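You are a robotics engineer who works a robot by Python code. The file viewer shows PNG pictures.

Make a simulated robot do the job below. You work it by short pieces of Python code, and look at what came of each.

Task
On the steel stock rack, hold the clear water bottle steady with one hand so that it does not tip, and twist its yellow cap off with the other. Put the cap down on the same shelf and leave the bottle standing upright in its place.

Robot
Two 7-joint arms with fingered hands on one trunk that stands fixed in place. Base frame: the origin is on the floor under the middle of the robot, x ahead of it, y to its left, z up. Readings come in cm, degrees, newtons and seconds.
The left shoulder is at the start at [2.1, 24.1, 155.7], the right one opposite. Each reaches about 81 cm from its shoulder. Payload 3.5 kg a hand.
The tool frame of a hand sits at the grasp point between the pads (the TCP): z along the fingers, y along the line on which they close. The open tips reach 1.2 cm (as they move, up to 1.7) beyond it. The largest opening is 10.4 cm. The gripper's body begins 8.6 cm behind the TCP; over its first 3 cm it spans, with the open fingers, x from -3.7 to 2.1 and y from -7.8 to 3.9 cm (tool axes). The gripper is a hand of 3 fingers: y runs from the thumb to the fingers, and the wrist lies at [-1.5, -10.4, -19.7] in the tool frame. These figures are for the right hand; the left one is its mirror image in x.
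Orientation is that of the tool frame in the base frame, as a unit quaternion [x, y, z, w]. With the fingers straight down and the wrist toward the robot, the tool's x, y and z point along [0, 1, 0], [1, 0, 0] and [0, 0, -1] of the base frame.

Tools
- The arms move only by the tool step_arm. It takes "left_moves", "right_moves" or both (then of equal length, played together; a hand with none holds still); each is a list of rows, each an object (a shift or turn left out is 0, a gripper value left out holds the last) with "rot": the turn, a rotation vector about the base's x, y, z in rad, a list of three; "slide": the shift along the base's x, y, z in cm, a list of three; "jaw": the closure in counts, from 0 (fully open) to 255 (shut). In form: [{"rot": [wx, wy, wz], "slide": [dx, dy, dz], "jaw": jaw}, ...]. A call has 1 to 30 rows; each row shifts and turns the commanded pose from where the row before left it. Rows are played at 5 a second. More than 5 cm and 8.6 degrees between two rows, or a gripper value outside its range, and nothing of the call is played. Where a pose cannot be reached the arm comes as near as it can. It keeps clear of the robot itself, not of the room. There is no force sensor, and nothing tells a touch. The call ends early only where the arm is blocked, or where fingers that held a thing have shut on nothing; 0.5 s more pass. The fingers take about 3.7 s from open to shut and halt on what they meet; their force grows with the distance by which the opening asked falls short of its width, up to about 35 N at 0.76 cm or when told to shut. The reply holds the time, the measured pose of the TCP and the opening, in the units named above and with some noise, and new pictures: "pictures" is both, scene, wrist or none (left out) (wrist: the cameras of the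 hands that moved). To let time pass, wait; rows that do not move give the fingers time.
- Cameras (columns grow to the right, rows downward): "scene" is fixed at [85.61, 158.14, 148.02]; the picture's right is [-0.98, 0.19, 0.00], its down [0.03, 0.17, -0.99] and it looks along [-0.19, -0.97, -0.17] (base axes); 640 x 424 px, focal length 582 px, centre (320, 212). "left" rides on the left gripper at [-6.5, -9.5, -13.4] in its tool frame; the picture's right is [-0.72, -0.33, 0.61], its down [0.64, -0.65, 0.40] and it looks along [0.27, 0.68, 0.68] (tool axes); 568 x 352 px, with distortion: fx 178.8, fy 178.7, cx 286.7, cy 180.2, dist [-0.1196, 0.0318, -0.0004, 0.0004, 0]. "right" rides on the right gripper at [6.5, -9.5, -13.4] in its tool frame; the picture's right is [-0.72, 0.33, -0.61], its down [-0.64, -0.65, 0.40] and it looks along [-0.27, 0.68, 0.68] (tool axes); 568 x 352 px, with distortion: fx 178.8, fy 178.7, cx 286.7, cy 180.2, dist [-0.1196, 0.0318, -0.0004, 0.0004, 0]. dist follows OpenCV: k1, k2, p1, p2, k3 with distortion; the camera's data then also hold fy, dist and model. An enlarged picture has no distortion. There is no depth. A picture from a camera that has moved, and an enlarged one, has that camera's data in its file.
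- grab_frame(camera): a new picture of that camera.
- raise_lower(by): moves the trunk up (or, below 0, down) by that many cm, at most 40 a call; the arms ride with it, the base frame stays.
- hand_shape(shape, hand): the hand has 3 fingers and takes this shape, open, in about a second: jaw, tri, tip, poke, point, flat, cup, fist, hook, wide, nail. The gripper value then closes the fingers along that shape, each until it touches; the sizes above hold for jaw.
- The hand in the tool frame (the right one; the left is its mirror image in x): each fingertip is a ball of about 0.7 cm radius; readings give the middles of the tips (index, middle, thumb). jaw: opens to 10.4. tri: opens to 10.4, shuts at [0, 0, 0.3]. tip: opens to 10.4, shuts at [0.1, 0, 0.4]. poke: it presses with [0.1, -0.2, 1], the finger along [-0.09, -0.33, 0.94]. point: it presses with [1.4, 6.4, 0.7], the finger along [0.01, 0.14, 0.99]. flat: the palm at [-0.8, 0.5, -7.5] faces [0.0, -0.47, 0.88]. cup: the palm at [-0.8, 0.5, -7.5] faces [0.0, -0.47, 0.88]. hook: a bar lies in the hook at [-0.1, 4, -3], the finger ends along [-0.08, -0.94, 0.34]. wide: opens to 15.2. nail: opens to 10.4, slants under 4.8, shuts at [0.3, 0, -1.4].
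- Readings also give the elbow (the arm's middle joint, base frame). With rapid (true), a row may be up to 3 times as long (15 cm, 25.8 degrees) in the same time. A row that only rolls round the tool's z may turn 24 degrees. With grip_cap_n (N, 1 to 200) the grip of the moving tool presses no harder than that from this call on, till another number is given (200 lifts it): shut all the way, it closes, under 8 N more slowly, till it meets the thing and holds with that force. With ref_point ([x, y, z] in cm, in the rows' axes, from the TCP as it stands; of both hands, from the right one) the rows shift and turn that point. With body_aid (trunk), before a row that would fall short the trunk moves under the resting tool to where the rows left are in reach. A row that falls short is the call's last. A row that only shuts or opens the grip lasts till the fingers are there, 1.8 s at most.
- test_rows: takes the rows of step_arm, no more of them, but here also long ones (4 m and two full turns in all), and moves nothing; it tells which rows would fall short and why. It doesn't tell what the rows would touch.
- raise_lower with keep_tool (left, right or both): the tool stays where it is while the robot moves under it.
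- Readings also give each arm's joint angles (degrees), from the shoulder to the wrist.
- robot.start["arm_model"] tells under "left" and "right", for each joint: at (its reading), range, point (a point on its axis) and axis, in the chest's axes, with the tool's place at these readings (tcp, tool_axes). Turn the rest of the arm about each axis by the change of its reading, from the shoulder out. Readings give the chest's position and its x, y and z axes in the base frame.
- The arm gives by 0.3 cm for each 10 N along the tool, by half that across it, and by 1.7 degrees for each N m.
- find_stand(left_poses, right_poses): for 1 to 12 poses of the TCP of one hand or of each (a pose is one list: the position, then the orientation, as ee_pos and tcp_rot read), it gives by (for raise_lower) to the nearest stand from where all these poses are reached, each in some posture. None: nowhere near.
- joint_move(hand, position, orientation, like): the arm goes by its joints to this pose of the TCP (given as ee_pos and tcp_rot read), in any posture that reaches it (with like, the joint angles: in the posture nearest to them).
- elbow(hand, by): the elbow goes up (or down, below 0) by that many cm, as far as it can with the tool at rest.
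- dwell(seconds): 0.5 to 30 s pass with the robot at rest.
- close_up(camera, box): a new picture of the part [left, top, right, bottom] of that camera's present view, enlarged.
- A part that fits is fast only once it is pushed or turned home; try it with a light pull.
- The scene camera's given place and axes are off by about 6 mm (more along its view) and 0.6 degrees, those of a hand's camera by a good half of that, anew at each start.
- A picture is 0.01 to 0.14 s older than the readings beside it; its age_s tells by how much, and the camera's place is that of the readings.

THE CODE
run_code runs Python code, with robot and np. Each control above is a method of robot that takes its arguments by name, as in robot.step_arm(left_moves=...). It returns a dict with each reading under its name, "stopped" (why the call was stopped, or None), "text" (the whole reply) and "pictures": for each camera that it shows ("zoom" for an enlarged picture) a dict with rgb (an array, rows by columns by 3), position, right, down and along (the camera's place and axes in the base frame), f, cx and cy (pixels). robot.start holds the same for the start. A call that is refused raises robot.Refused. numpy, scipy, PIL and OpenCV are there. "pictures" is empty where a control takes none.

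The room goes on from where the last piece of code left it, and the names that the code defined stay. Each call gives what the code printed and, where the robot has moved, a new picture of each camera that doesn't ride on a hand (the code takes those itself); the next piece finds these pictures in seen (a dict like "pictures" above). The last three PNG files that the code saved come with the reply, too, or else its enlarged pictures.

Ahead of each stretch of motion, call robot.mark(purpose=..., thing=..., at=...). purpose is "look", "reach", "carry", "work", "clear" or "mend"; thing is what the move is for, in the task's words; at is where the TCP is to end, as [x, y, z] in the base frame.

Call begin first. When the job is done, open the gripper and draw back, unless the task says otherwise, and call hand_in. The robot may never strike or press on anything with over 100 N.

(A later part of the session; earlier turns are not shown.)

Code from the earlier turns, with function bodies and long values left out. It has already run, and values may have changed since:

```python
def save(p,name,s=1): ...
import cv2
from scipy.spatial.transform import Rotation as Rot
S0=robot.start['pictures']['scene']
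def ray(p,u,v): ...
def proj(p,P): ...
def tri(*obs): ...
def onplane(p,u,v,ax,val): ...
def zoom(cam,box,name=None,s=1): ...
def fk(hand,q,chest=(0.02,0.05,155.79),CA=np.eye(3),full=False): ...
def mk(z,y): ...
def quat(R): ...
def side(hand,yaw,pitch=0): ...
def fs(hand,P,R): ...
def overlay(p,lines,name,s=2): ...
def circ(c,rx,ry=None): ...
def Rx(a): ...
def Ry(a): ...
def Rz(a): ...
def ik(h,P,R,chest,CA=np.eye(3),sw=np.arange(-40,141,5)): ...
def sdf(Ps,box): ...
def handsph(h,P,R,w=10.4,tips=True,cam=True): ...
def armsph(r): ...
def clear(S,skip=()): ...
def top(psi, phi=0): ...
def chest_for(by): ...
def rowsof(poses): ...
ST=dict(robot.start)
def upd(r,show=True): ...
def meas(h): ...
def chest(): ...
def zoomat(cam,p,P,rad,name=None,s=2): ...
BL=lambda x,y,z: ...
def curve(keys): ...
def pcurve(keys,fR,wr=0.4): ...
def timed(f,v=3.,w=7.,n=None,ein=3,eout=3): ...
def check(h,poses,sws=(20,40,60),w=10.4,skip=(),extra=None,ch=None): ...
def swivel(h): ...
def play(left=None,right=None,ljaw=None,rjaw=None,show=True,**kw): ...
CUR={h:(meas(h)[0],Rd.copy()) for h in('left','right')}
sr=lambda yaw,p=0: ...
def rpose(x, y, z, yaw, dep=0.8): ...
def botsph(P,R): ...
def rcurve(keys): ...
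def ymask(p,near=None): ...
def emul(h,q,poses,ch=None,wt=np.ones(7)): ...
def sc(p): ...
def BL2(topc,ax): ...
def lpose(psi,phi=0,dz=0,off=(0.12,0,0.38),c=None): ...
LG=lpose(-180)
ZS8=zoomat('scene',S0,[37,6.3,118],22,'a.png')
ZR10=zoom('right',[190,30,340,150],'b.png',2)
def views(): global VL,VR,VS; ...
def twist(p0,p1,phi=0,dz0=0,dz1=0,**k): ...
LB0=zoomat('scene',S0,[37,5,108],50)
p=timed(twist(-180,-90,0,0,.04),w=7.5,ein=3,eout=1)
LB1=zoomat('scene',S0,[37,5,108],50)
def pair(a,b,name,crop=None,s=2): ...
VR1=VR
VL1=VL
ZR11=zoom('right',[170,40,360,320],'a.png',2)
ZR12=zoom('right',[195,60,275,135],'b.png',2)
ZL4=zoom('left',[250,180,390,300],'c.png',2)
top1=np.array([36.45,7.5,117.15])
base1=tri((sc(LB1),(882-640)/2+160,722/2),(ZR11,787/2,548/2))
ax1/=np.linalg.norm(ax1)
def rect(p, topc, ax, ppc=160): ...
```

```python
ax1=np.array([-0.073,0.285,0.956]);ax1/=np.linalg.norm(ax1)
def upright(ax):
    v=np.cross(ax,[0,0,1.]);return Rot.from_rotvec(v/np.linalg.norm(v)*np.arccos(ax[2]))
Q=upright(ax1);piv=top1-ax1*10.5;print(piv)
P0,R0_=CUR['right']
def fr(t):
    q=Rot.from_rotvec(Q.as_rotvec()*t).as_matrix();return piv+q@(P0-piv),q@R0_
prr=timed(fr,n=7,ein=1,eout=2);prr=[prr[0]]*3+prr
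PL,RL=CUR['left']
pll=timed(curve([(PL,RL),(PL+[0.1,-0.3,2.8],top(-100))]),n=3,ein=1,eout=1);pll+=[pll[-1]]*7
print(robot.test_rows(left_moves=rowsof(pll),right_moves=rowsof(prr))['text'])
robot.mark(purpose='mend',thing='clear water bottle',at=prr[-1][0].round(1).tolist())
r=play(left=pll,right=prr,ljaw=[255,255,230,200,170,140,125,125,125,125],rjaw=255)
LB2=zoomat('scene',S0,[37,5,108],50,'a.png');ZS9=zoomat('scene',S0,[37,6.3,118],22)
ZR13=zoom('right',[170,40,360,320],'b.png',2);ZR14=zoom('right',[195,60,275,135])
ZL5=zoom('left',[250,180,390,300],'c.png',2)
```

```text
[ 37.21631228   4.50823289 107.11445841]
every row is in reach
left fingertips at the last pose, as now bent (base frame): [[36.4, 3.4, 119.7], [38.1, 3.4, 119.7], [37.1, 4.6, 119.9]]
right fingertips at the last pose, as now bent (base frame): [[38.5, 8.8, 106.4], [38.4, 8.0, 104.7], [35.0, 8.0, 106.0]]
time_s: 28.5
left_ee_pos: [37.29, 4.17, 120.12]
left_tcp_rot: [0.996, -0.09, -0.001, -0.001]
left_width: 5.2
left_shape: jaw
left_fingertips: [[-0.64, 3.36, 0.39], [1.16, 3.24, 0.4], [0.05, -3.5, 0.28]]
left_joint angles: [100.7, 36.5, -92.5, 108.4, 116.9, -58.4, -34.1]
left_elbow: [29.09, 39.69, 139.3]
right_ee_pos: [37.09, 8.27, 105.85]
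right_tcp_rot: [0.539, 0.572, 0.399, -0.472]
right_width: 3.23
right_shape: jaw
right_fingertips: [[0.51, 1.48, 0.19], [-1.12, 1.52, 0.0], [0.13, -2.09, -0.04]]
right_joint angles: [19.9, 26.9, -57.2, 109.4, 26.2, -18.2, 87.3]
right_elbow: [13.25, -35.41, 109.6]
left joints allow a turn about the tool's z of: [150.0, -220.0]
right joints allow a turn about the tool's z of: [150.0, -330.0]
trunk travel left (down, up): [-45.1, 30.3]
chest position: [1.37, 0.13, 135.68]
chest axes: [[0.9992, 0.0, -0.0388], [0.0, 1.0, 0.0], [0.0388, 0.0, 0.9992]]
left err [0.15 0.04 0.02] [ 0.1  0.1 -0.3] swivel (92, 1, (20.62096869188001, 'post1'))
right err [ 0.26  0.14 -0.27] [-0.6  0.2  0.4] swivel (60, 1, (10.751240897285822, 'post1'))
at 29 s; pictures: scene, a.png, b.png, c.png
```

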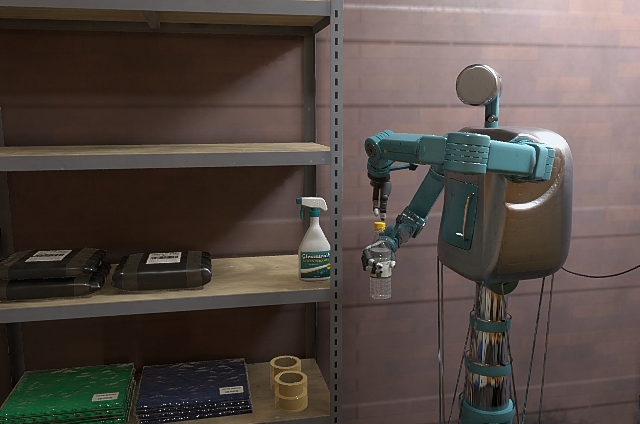

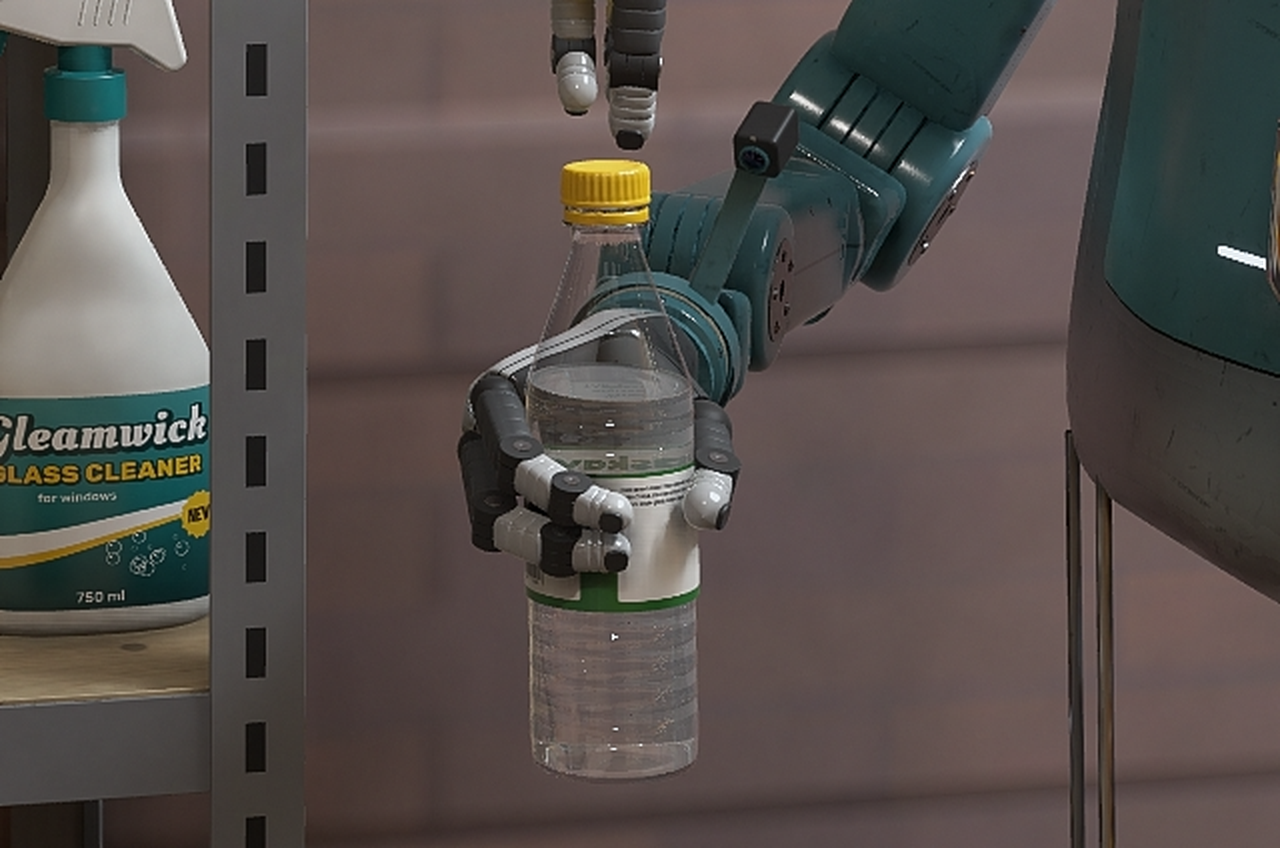

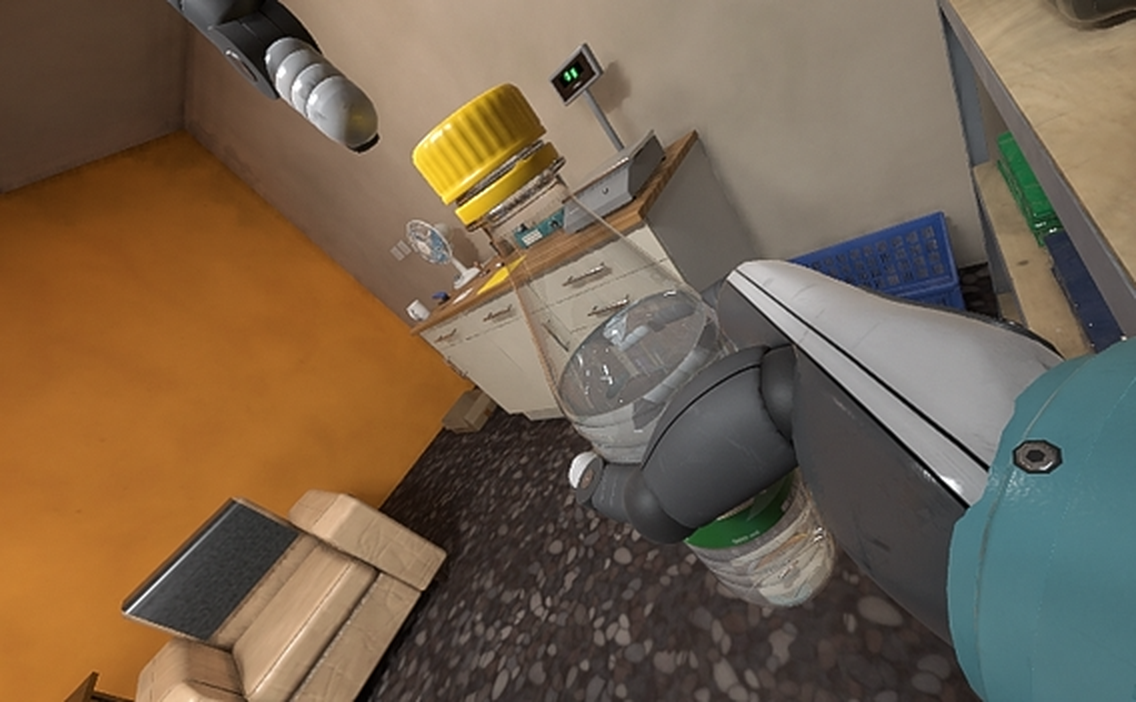

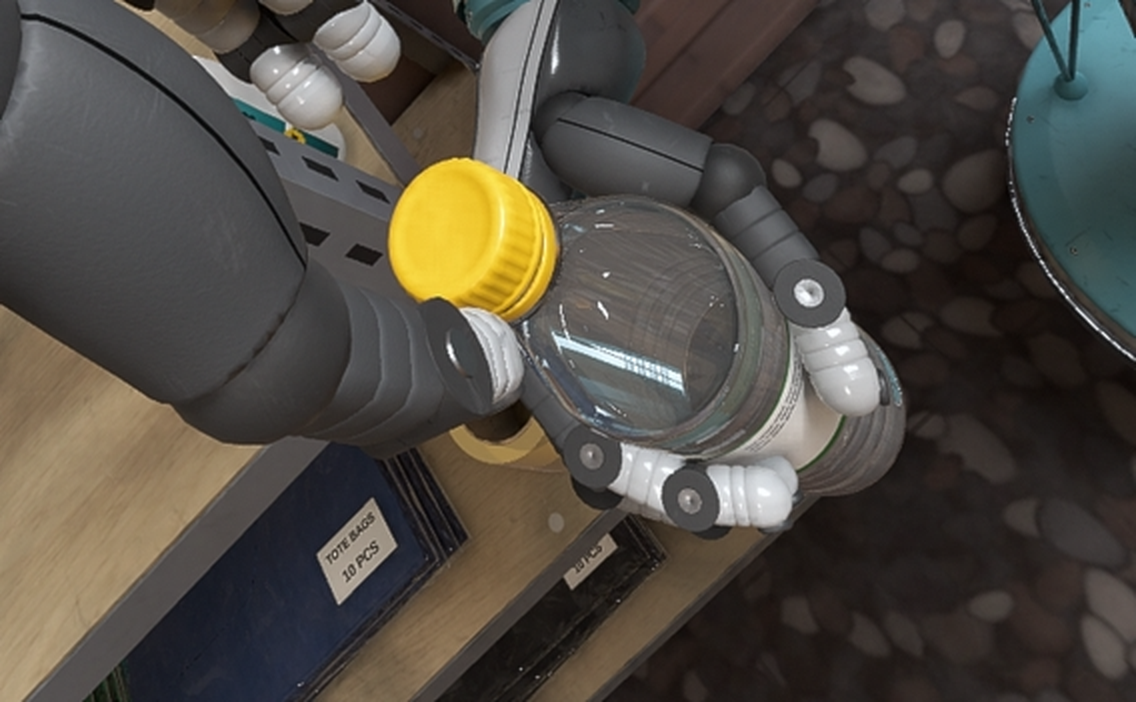

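```python
print('cap top',tri((sc(LB2),605/2,166/2),(ZL5,446/2,227/2)),tri((sc(LB2),605/2,166/2),(ZR13,460/2,113/2)))
print('centre',tri((sc(ZS9),*ymask(ZS9)[0]),(ZR13,487/2,155/2)))
print('base',tri((sc(LB2),614/2,752/2),(ZR13,775/2,550/2)),tri((sc(LB2),614/2,752/2),(ZL5,822/2,405/2)))
def cropcap(p):
    (u,v),_=ymask(p);M=np.array([[5,0,320-5*u],[0,5,250-5*v]])
    return cv2.warpAffine(np.asarray(p['rgb']).astype('uint8'),M,(640,500),flags=cv2.INTER_CUBIC)
save(dict(rgb=np.hstack([cropcap(ZS8),cropcap(ZS9)])),'a.png')
save(ZR14,'b.png',2)
```

```text
cap top (array([ 37.57,   3.75, 117.54]), [0.08, 0.08]) (array([ 37.63,   4.17, 117.64]), [0.06, 0.06])
centre (array([ 37.66,   4.37, 116.66]), [0.03, 0.03])
base (array([37.01,  5.02, 96.42]), [0.14, 0.14]) (array([37.3 ,  5.37, 96.59]), [0.03, 0.03])
at 29 s; pictures: a.png, b.png
```

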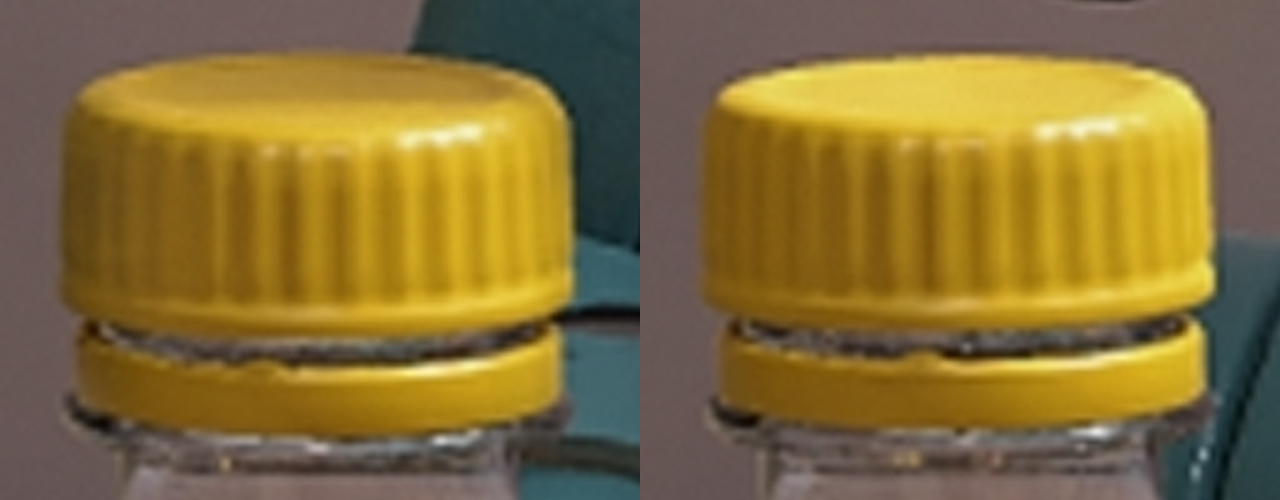

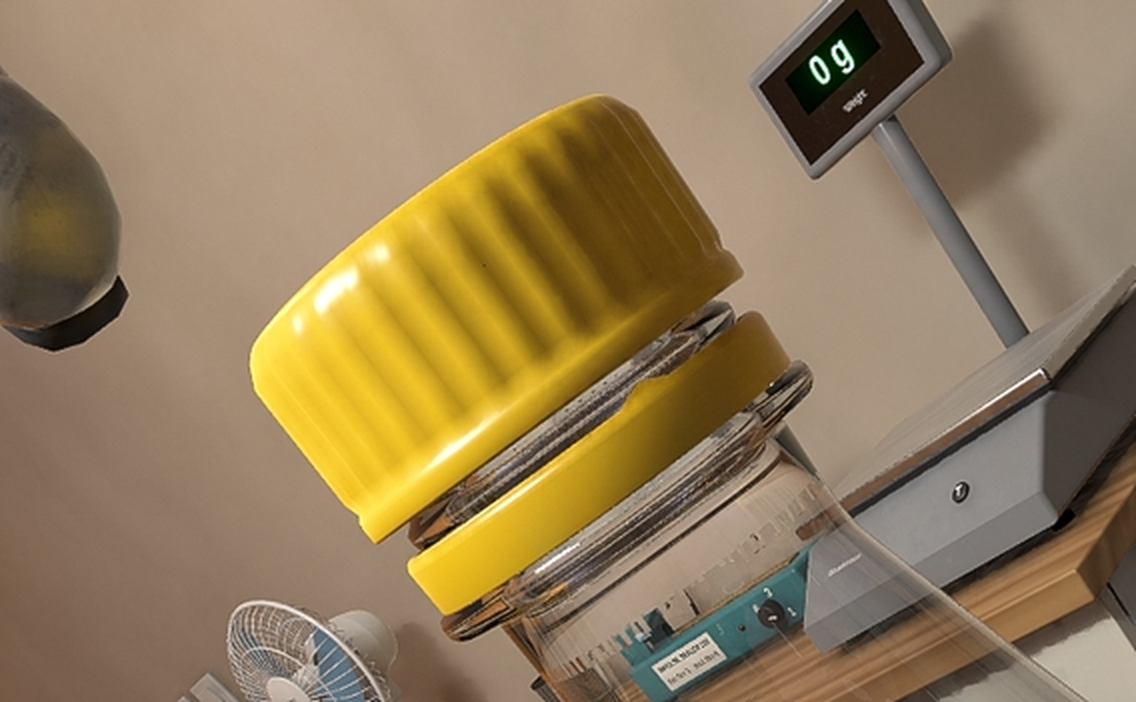

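```python
CAP=np.array([37.55,4.05,117.6])
ax2=np.array([0.35,-0.95,21.2]);ax2/=np.linalg.norm(ax2);Q=upright(ax2);piv=CAP.copy();P0,R0_=CUR['right']
CUR['left']=(CUR['left'][0]+[0.08,0.03,0.03],CUR['left'][1])
OFF=(0.2,0,0.38)
LG=lpose(-100,off=OFF)
robot.mark(purpose='mend',thing='yellow cap',at=LG[0].round(1).tolist())
r=play(left=timed(curve([CUR['left'],LG]),n=4,ein=1,eout=1),right=timed(fr,n=4,ein=1,eout=1),ljaw=135,rjaw=255,show=False)
views()
```

```text
left err [-0.19 -0.02 -0.09] [ 0.1 -0.  -0.3] swivel (93, 1, (20.55949914348553, 'post1'))
right err [ 0.13  0.1  -0.25] [-0.3  0.1  0.3] swivel (60, 1, (10.792031442830332, 'post1'))
at 30 s; pictures: scene, a.png, b.png, c.png
```

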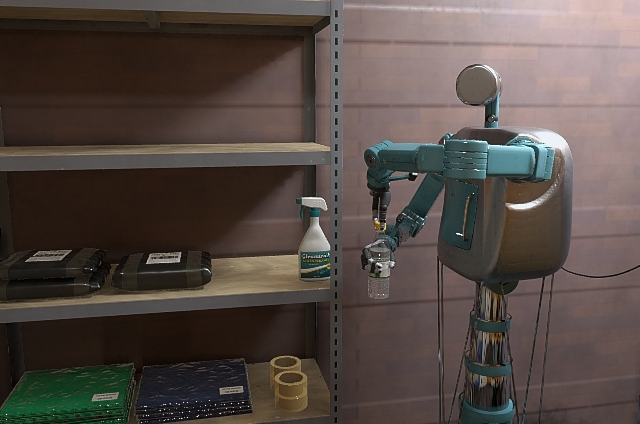

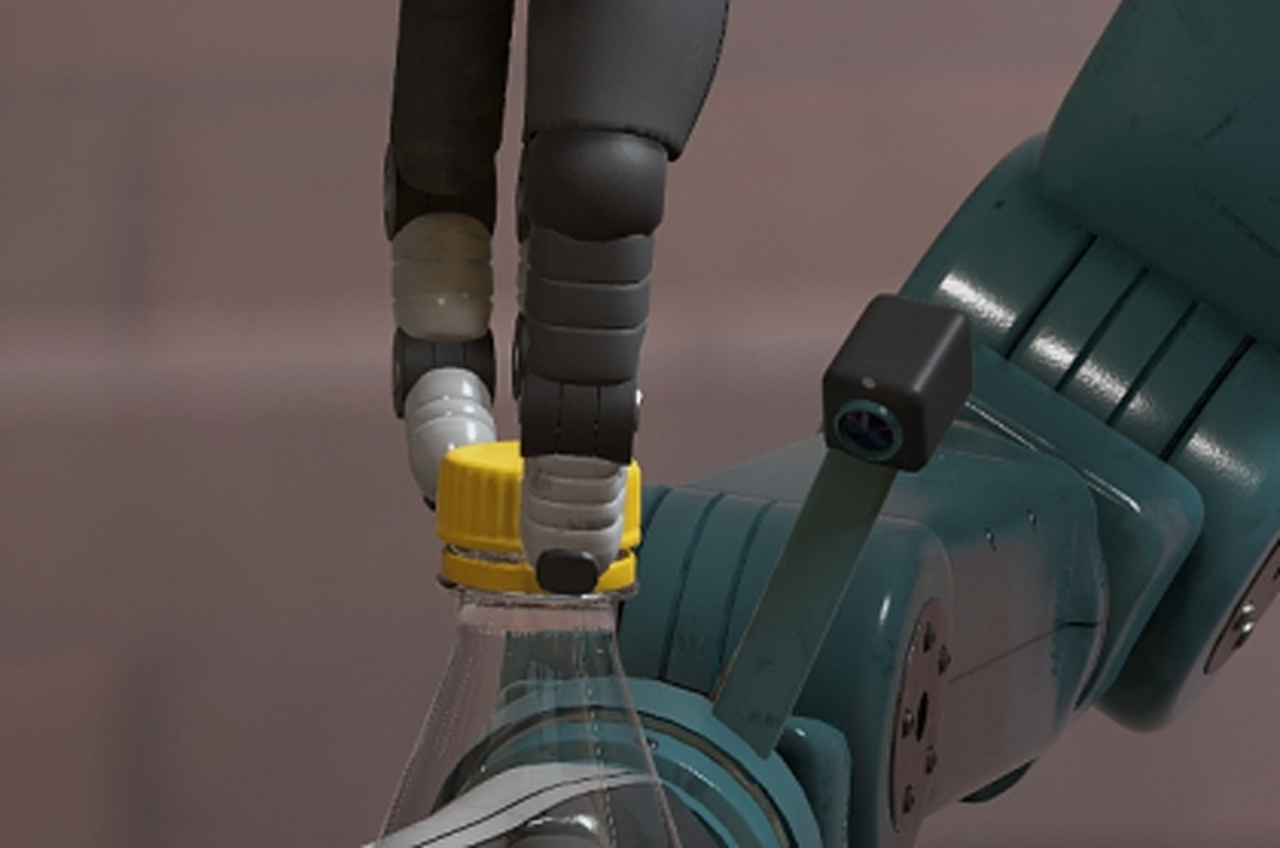

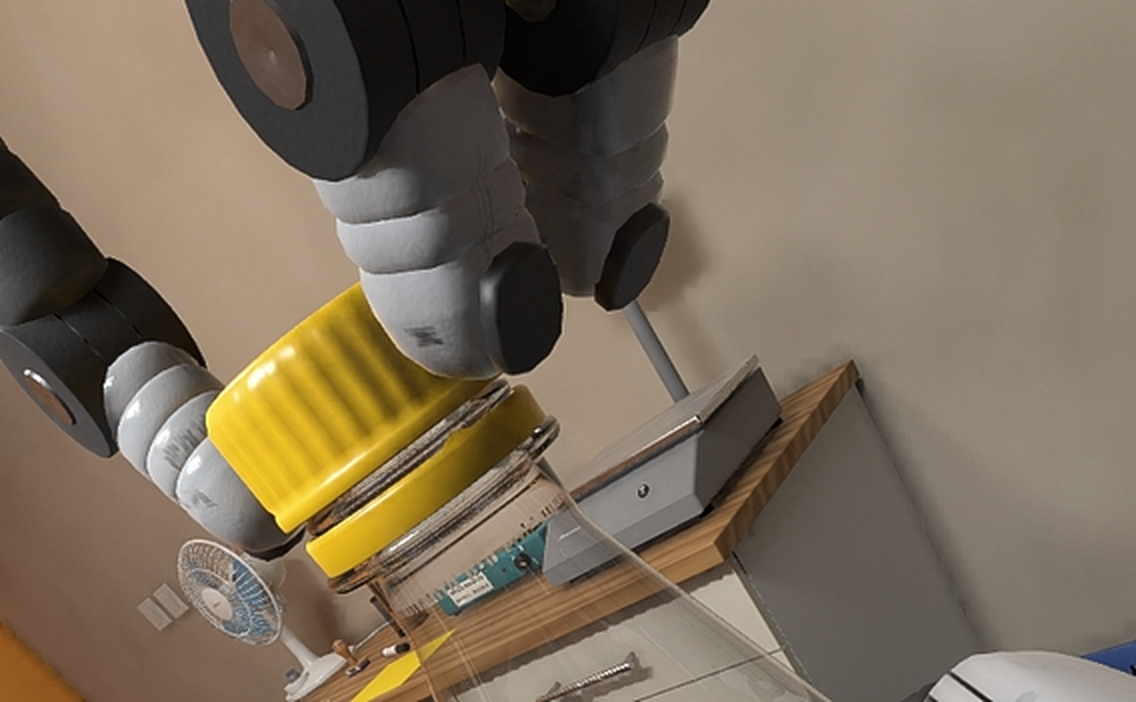

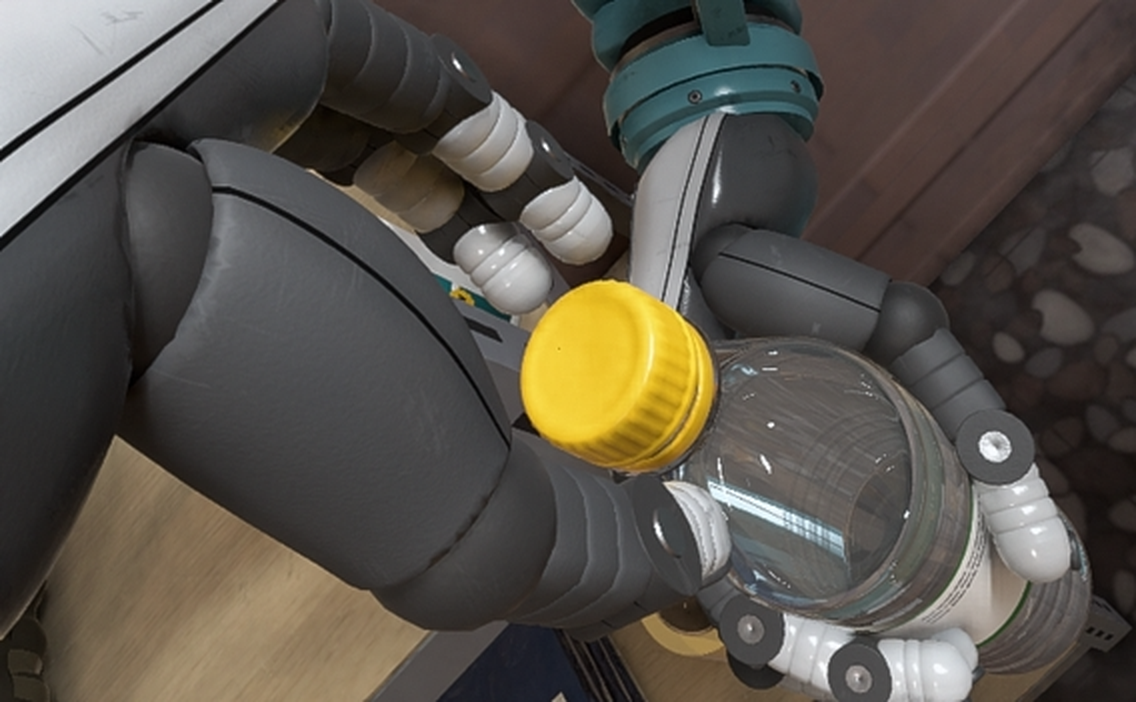

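```python
r=play(left=[LG]*2,ljaw=255,show=False);print(ST['left_width'],ST['left_fingertips'])
def snap():
    return zoom('left',[265,185,335,245]),zoom('right',[195,55,285,140])
A0=snap()
robot.mark(purpose='work',thing='yellow cap',at=LG[0].round(1).tolist())
r=play(left=timed(twist(-100,-80,0,0,.02,off=OFF),w=4,ein=1,eout=0),ljaw=255,show=False);print(ST['left_width'],ST['left_fingertips'],ST['right_fingertips'],ST['time_s'])
A1=snap()
pair(A0[0],A1[0],'a.png',(100,468));pair(A0[1],A1[1],'b.png',(100,468))
```

```text
left err [-0.18 -0.02 -0.09] [ 0.1  0.1 -0.3] swivel (93, 1, (20.537840016308788, 'post1'))
2.12 [[-0.67, 1.92, 0.38], [1.18, 1.78, 0.44], [0.1, -1.99, 0.27]]
left err [-0.22  0.03 -0.07] [-0.2 -0.  -0.4] swivel (100, 1, (22.195710823360912, 'post1'))
1.84 [[-0.4, 1.73, 0.39], [1.25, 1.82, 0.39], [0.58, -1.95, 0.23]] [[0.58, 1.68, 0.1], [-1.03, 1.53, 0.0], [0.12, -2.03, 0.06]] 33.3
at 33 s; pictures: scene, a.png, b.png
```

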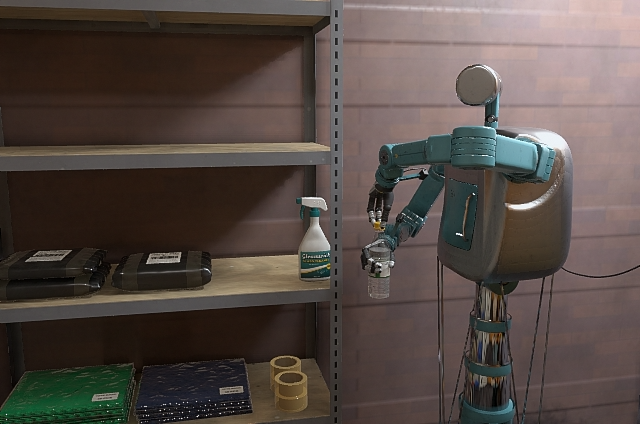

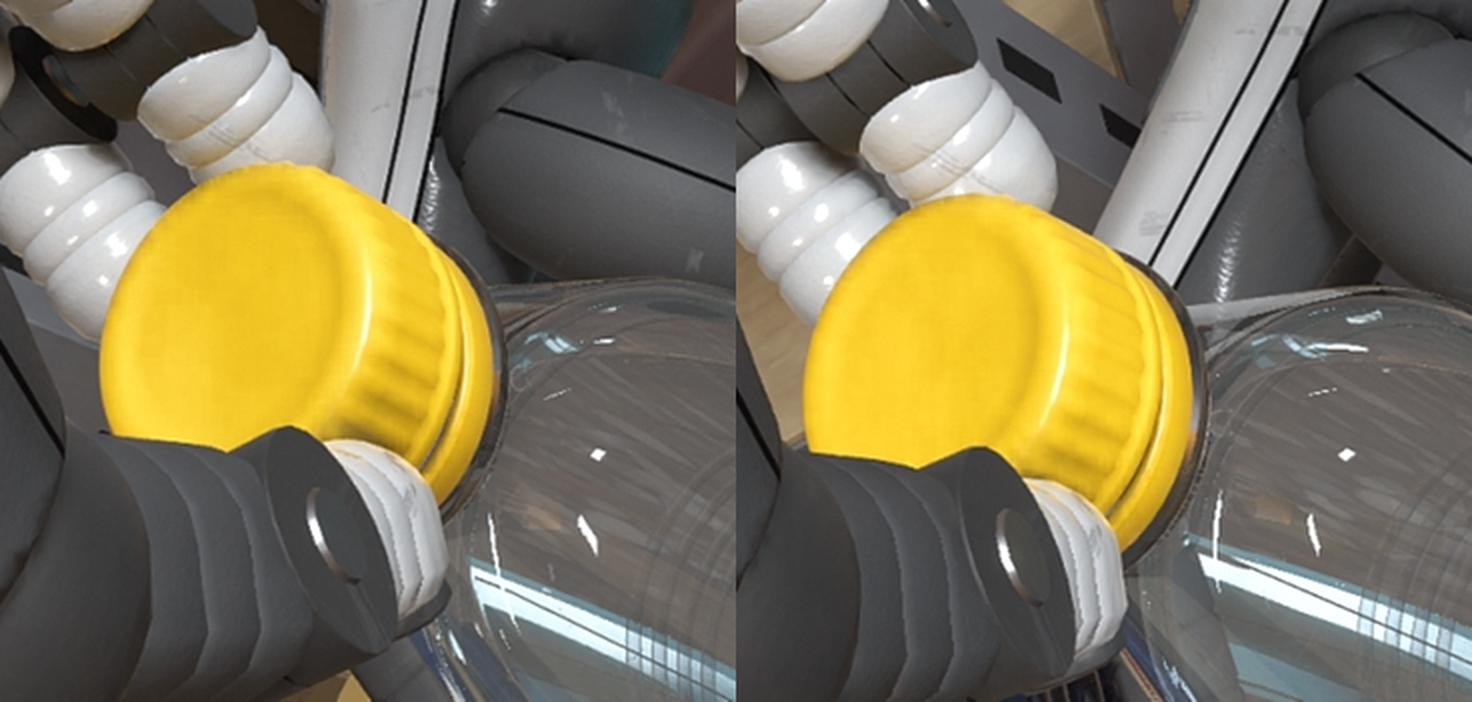

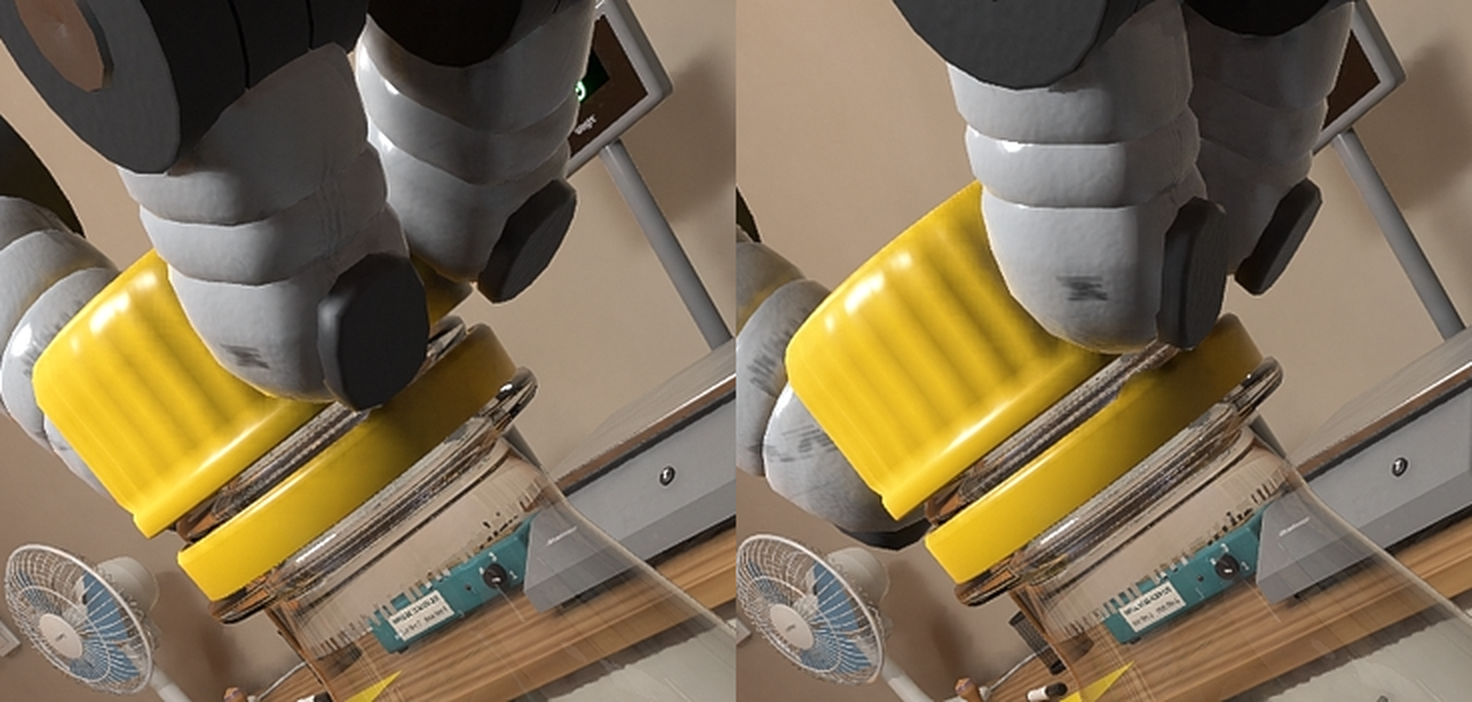

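```python
def capL(p,z):
    return p
c0_=np.array([37.6,4.2,117.6]);c1_=np.array([37.95,4.4,117.62])
ims=[rect(ZR14,np.array([37.65,4.3,117.6]),ax2),rect(A0[1],c0_,[0,0,1]),rect(A1[1],c1_,[0.03,0.02,1])]
save(dict(rgb=np.hstack(ims)),'a.png',2)
def gap(im,cols=(20,90)):
    a=im[:,cols[0]:cols[1]].astype(float);s=((a[...,0]-a[...,2])/(a[...,0]+10))
    out=[]
    for j in range(s.shape[1]):
        y=s[:,j]>0.6;e=np.flatnonzero(np.diff(y.astype(int)))
        runs=[(e[i],e[i+1]) for i in range(len(e)-1) if y[e[i]+1] and e[i+1]-e[i]>35]
        if len(runs)>=2: out.append((runs[-1][0]-runs[-2][1],runs[-1][1]-runs[-1][0],runs[-1][1]-runs[-2][1],runs[-2][1]-runs[-2][0]))
    return (np.median(out,0)/160).round(3) if out else None
print([gap(i) for i in ims],gap(rect(ZR10,np.array([37.34,4.61,117.33]),[.3,-.3,21.7]),(80,180)))
```

```text
[array([0.456, 0.35 , 0.812, 0.894]), array([0.456, 0.356, 0.809, 0.938]), array([0.469, 0.362, 0.831, 0.956])] [0.194 0.4   0.594 1.275]
at 33 s; pictures: a.png
```

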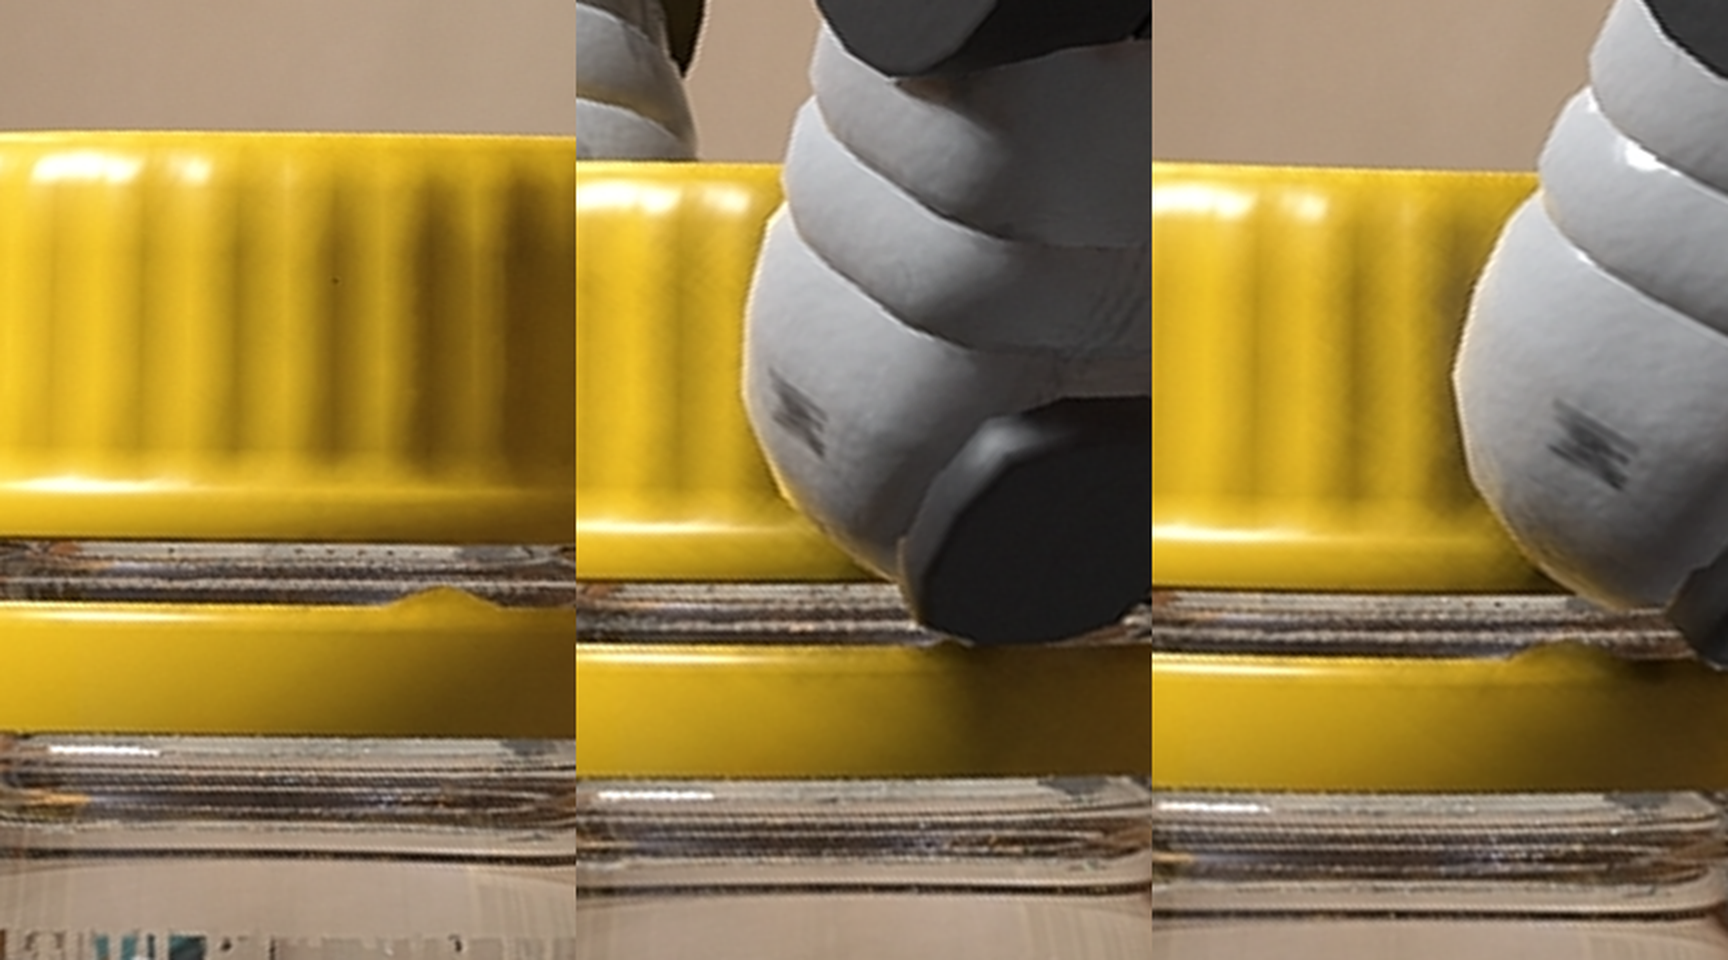

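```python
def avgzoom(cam,box,n=6):
    zs=[zoom(cam,box) for _ in range(n)];z=dict(zs[0]);z['rgb']=np.mean([np.asarray(q['rgb'],float) for q in zs],0)
    z['position']=np.mean([q['position'] for q in zs],0);return z
def enh(p,g=14):
    a=np.asarray(p['rgb'],float)[...,:2].mean(2);a=cv2.GaussianBlur(a,(0,0),1.5)-cv2.GaussianBlur(a,(0,0),10)
    return dict(rgb=np.repeat(np.clip(128+g*a,0,255)[...,None],3,2))
pair(enh(A0[0],25),enh(A1[0],25),'a.png',(130,370),3)
def edges(im,cols,guess):
    a=im[:,cols[0]:cols[1]].astype(float).mean(1);s=(a[:,0]+a[:,1])/2-a[:,2];out=[]
    for g in guess:
        g=int(g/2);seg=s[g-6:g+7];lo,hi=seg[:2].mean(),seg[-2:].mean();out.append(g-6+((seg-hi)/(lo-hi)).clip(0,1).sum())
    o=np.array(out);return o.round(1),round((o[2]-o[1])/(o[1]-o[0])*1.29,4),round((o[3]-o[1])/(o[1]-o[0])*1.29,4)
print(edges(rect(ZR10,np.array([37.34,4.61,117.33]),[.3,-.3,21.7]),(70,130),(121,537,593,724)))
print(edges(rect(ZR12,np.array([36.57,7.7,117.15]),ax1),(20,90),(143,552,616,747)))
print(edges(ims[0],(20,90),(131,540,603,736)))
print(edges(ims[1],(20,90),(162,581,645,778)))
print(edges(ims[2],(20,90),(166,591,656,791)))
```

```text
(array([ 60.9, 267.3, 294.5, 361.9]), np.float64(0.1703), np.float64(0.5918))
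(array([ 71.9, 275.4, 307.4, 373.4]), np.float64(0.2031), np.float64(0.6214))
(array([ 65.8, 268.8, 300.3, 367.1]), np.float64(0.2001), np.float64(0.6247))
(array([ 81.6, 289.7, 321.4, 389. ]), np.float64(0.1961), np.float64(0.6154))
(array([ 83.3, 294.5, 326.9, 395.4]), np.float64(0.1981), np.float64(0.6165))
at 33 s; pictures: a.png
```

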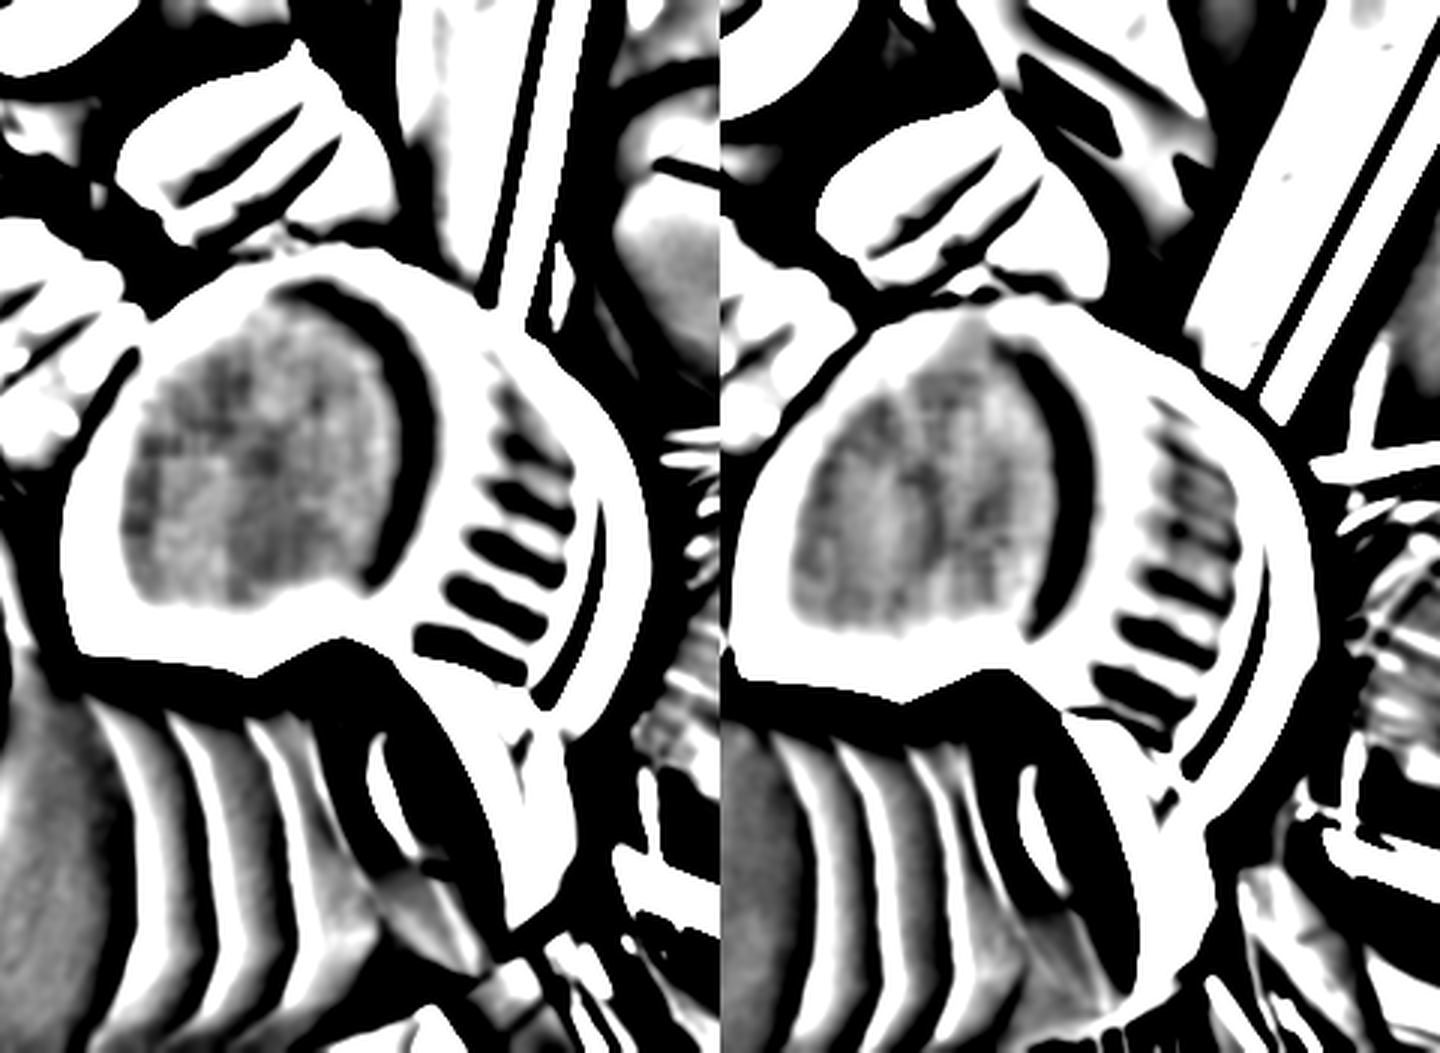

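```python
def tw(p0,p1,dz0,dz1,w=4,ein=0,eout=0,phi=0,jaw=255,**kw):
    r=play(left=timed(twist(p0,p1,phi,dz0,dz1,off=OFF),w=w,ein=ein,eout=eout),ljaw=jaw,show=False,**kw)
    print(ST['left_width'],ST['left_fingertips'],ST['right_fingertips'],ST['right_ee_pos'],ST['time_s']);return r
r=tw(-80,-75,.02,.025,w=2.6)
A2=snap()
pair(A1[0],A2[0],'a.png',(100,468));pair(A1[1],A2[1],'b.png',(100,468))
save(dict(rgb=np.hstack([rect(A1[1],c1_,[0.03,0.02,1]),rect(dict(A1[1],rgb=A2[1]['rgb']),c1_,[0.03,0.02,1])])),'c.png',2)
```

```text
left err [-0.15  0.03 -0.07] [-0.1  0.2 -0.6] swivel (100, 1, (22.19970084004151, 'post1'))
1.82 [[-0.79, 1.63, 0.41], [1.13, 1.96, 0.35], [0.5, -1.9, 0.15]] [[0.55, 1.63, 0.1], [-1.11, 1.47, -0.06], [0.12, -2.03, 0.06]] [37.13, 7.68, 105.7] 34.3
at 34 s; pictures: scene, a.png, b.png, c.png
```

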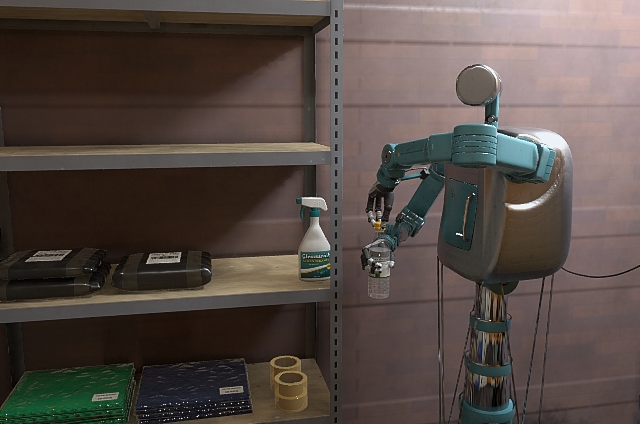

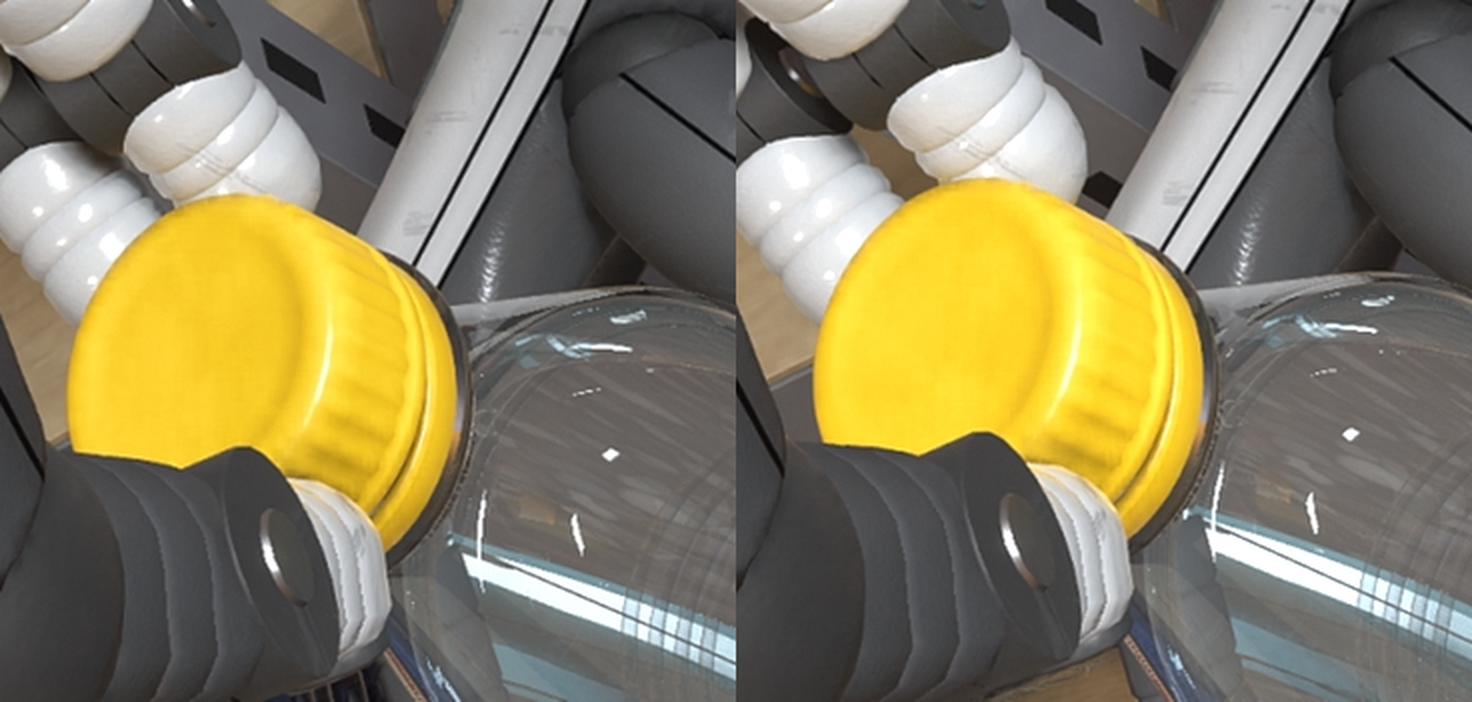

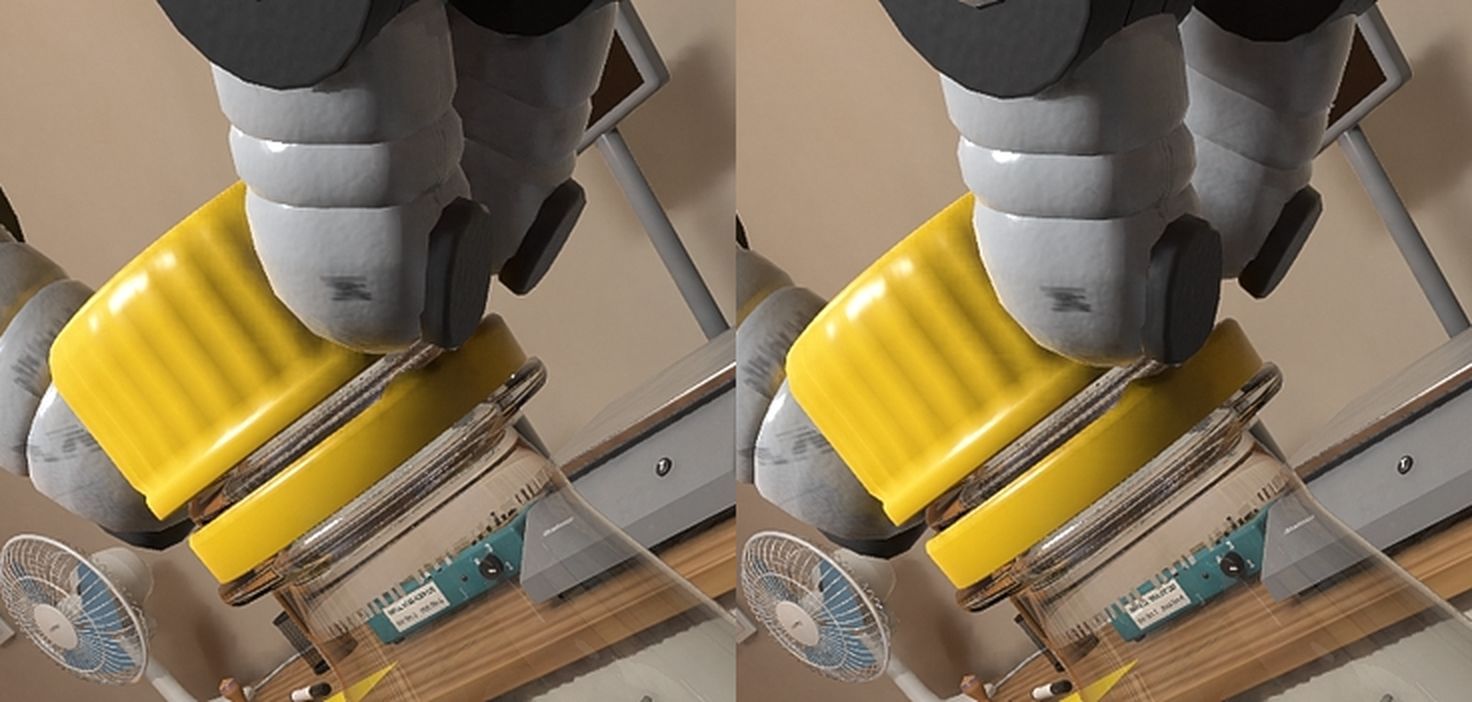

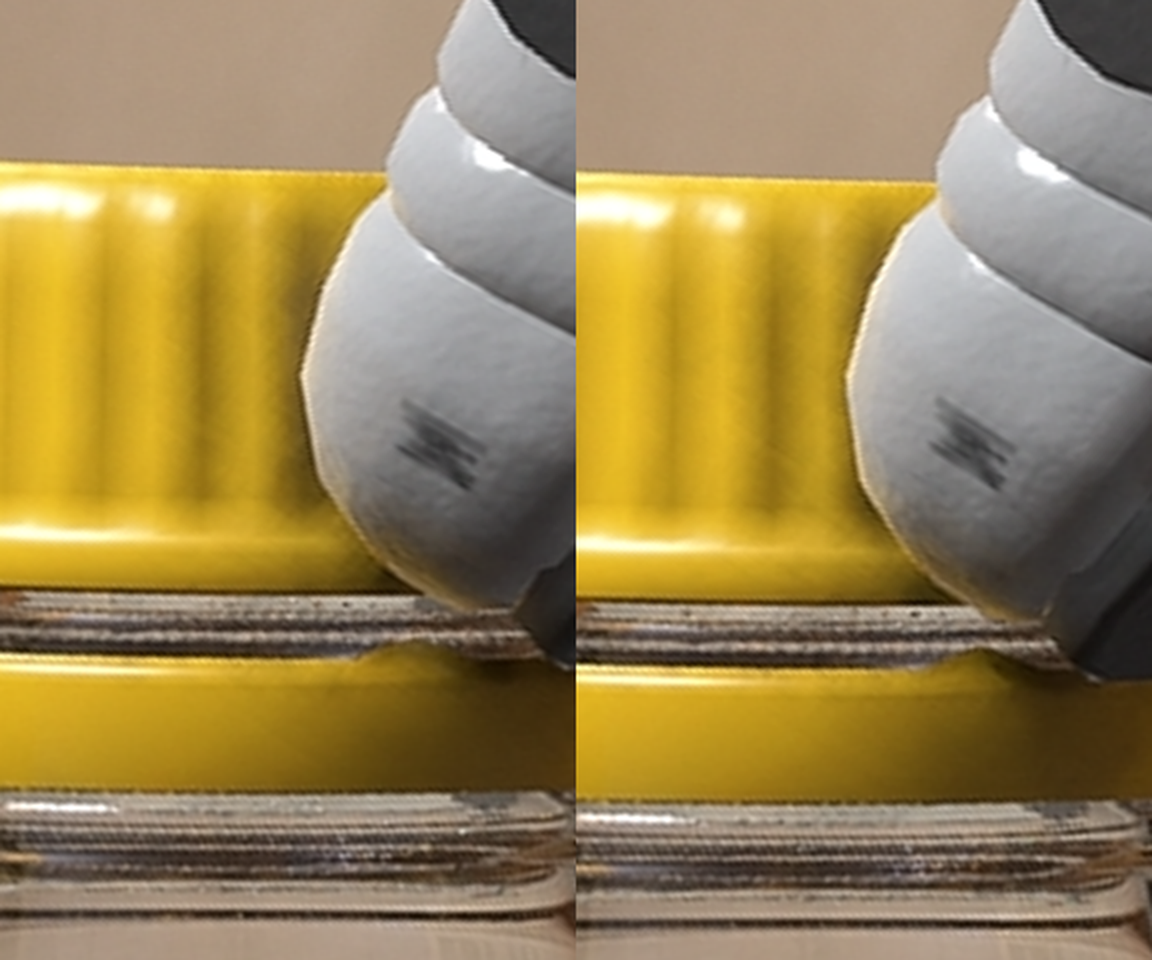

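```python
r=tw(-75,-68,.025,.03,w=3.6)
A3=snap()
def cmp(a,b):
    pair(a[0],b[0],'a.png',(100,468));pair(a[1],b[1],'b.png',(100,468))
    save(dict(rgb=np.hstack([rect(dict(A1[1],rgb=x[1]['rgb']),c1_,[0.03,0.02,1]) for x in(a,b)])),'c.png',2)
cmp(A2,A3)
```

```text
left err [ 0.12 -0.1  -0.07] [-0.6 -0.1 -0.1] swivel (102, 1, (22.18492102404483, 'post1'))
1.78 [[-0.19, 1.83, 0.4], [1.08, 1.03, 0.08], [-1.88, -1.54, 0.15]] [[0.59, 1.56, 0.11], [-1.11, 1.47, -0.06], [-0.1, -1.88, -0.09]] [37.06, 7.74, 105.76] 35.2
at 35 s; pictures: scene, a.png, b.png, c.png
```

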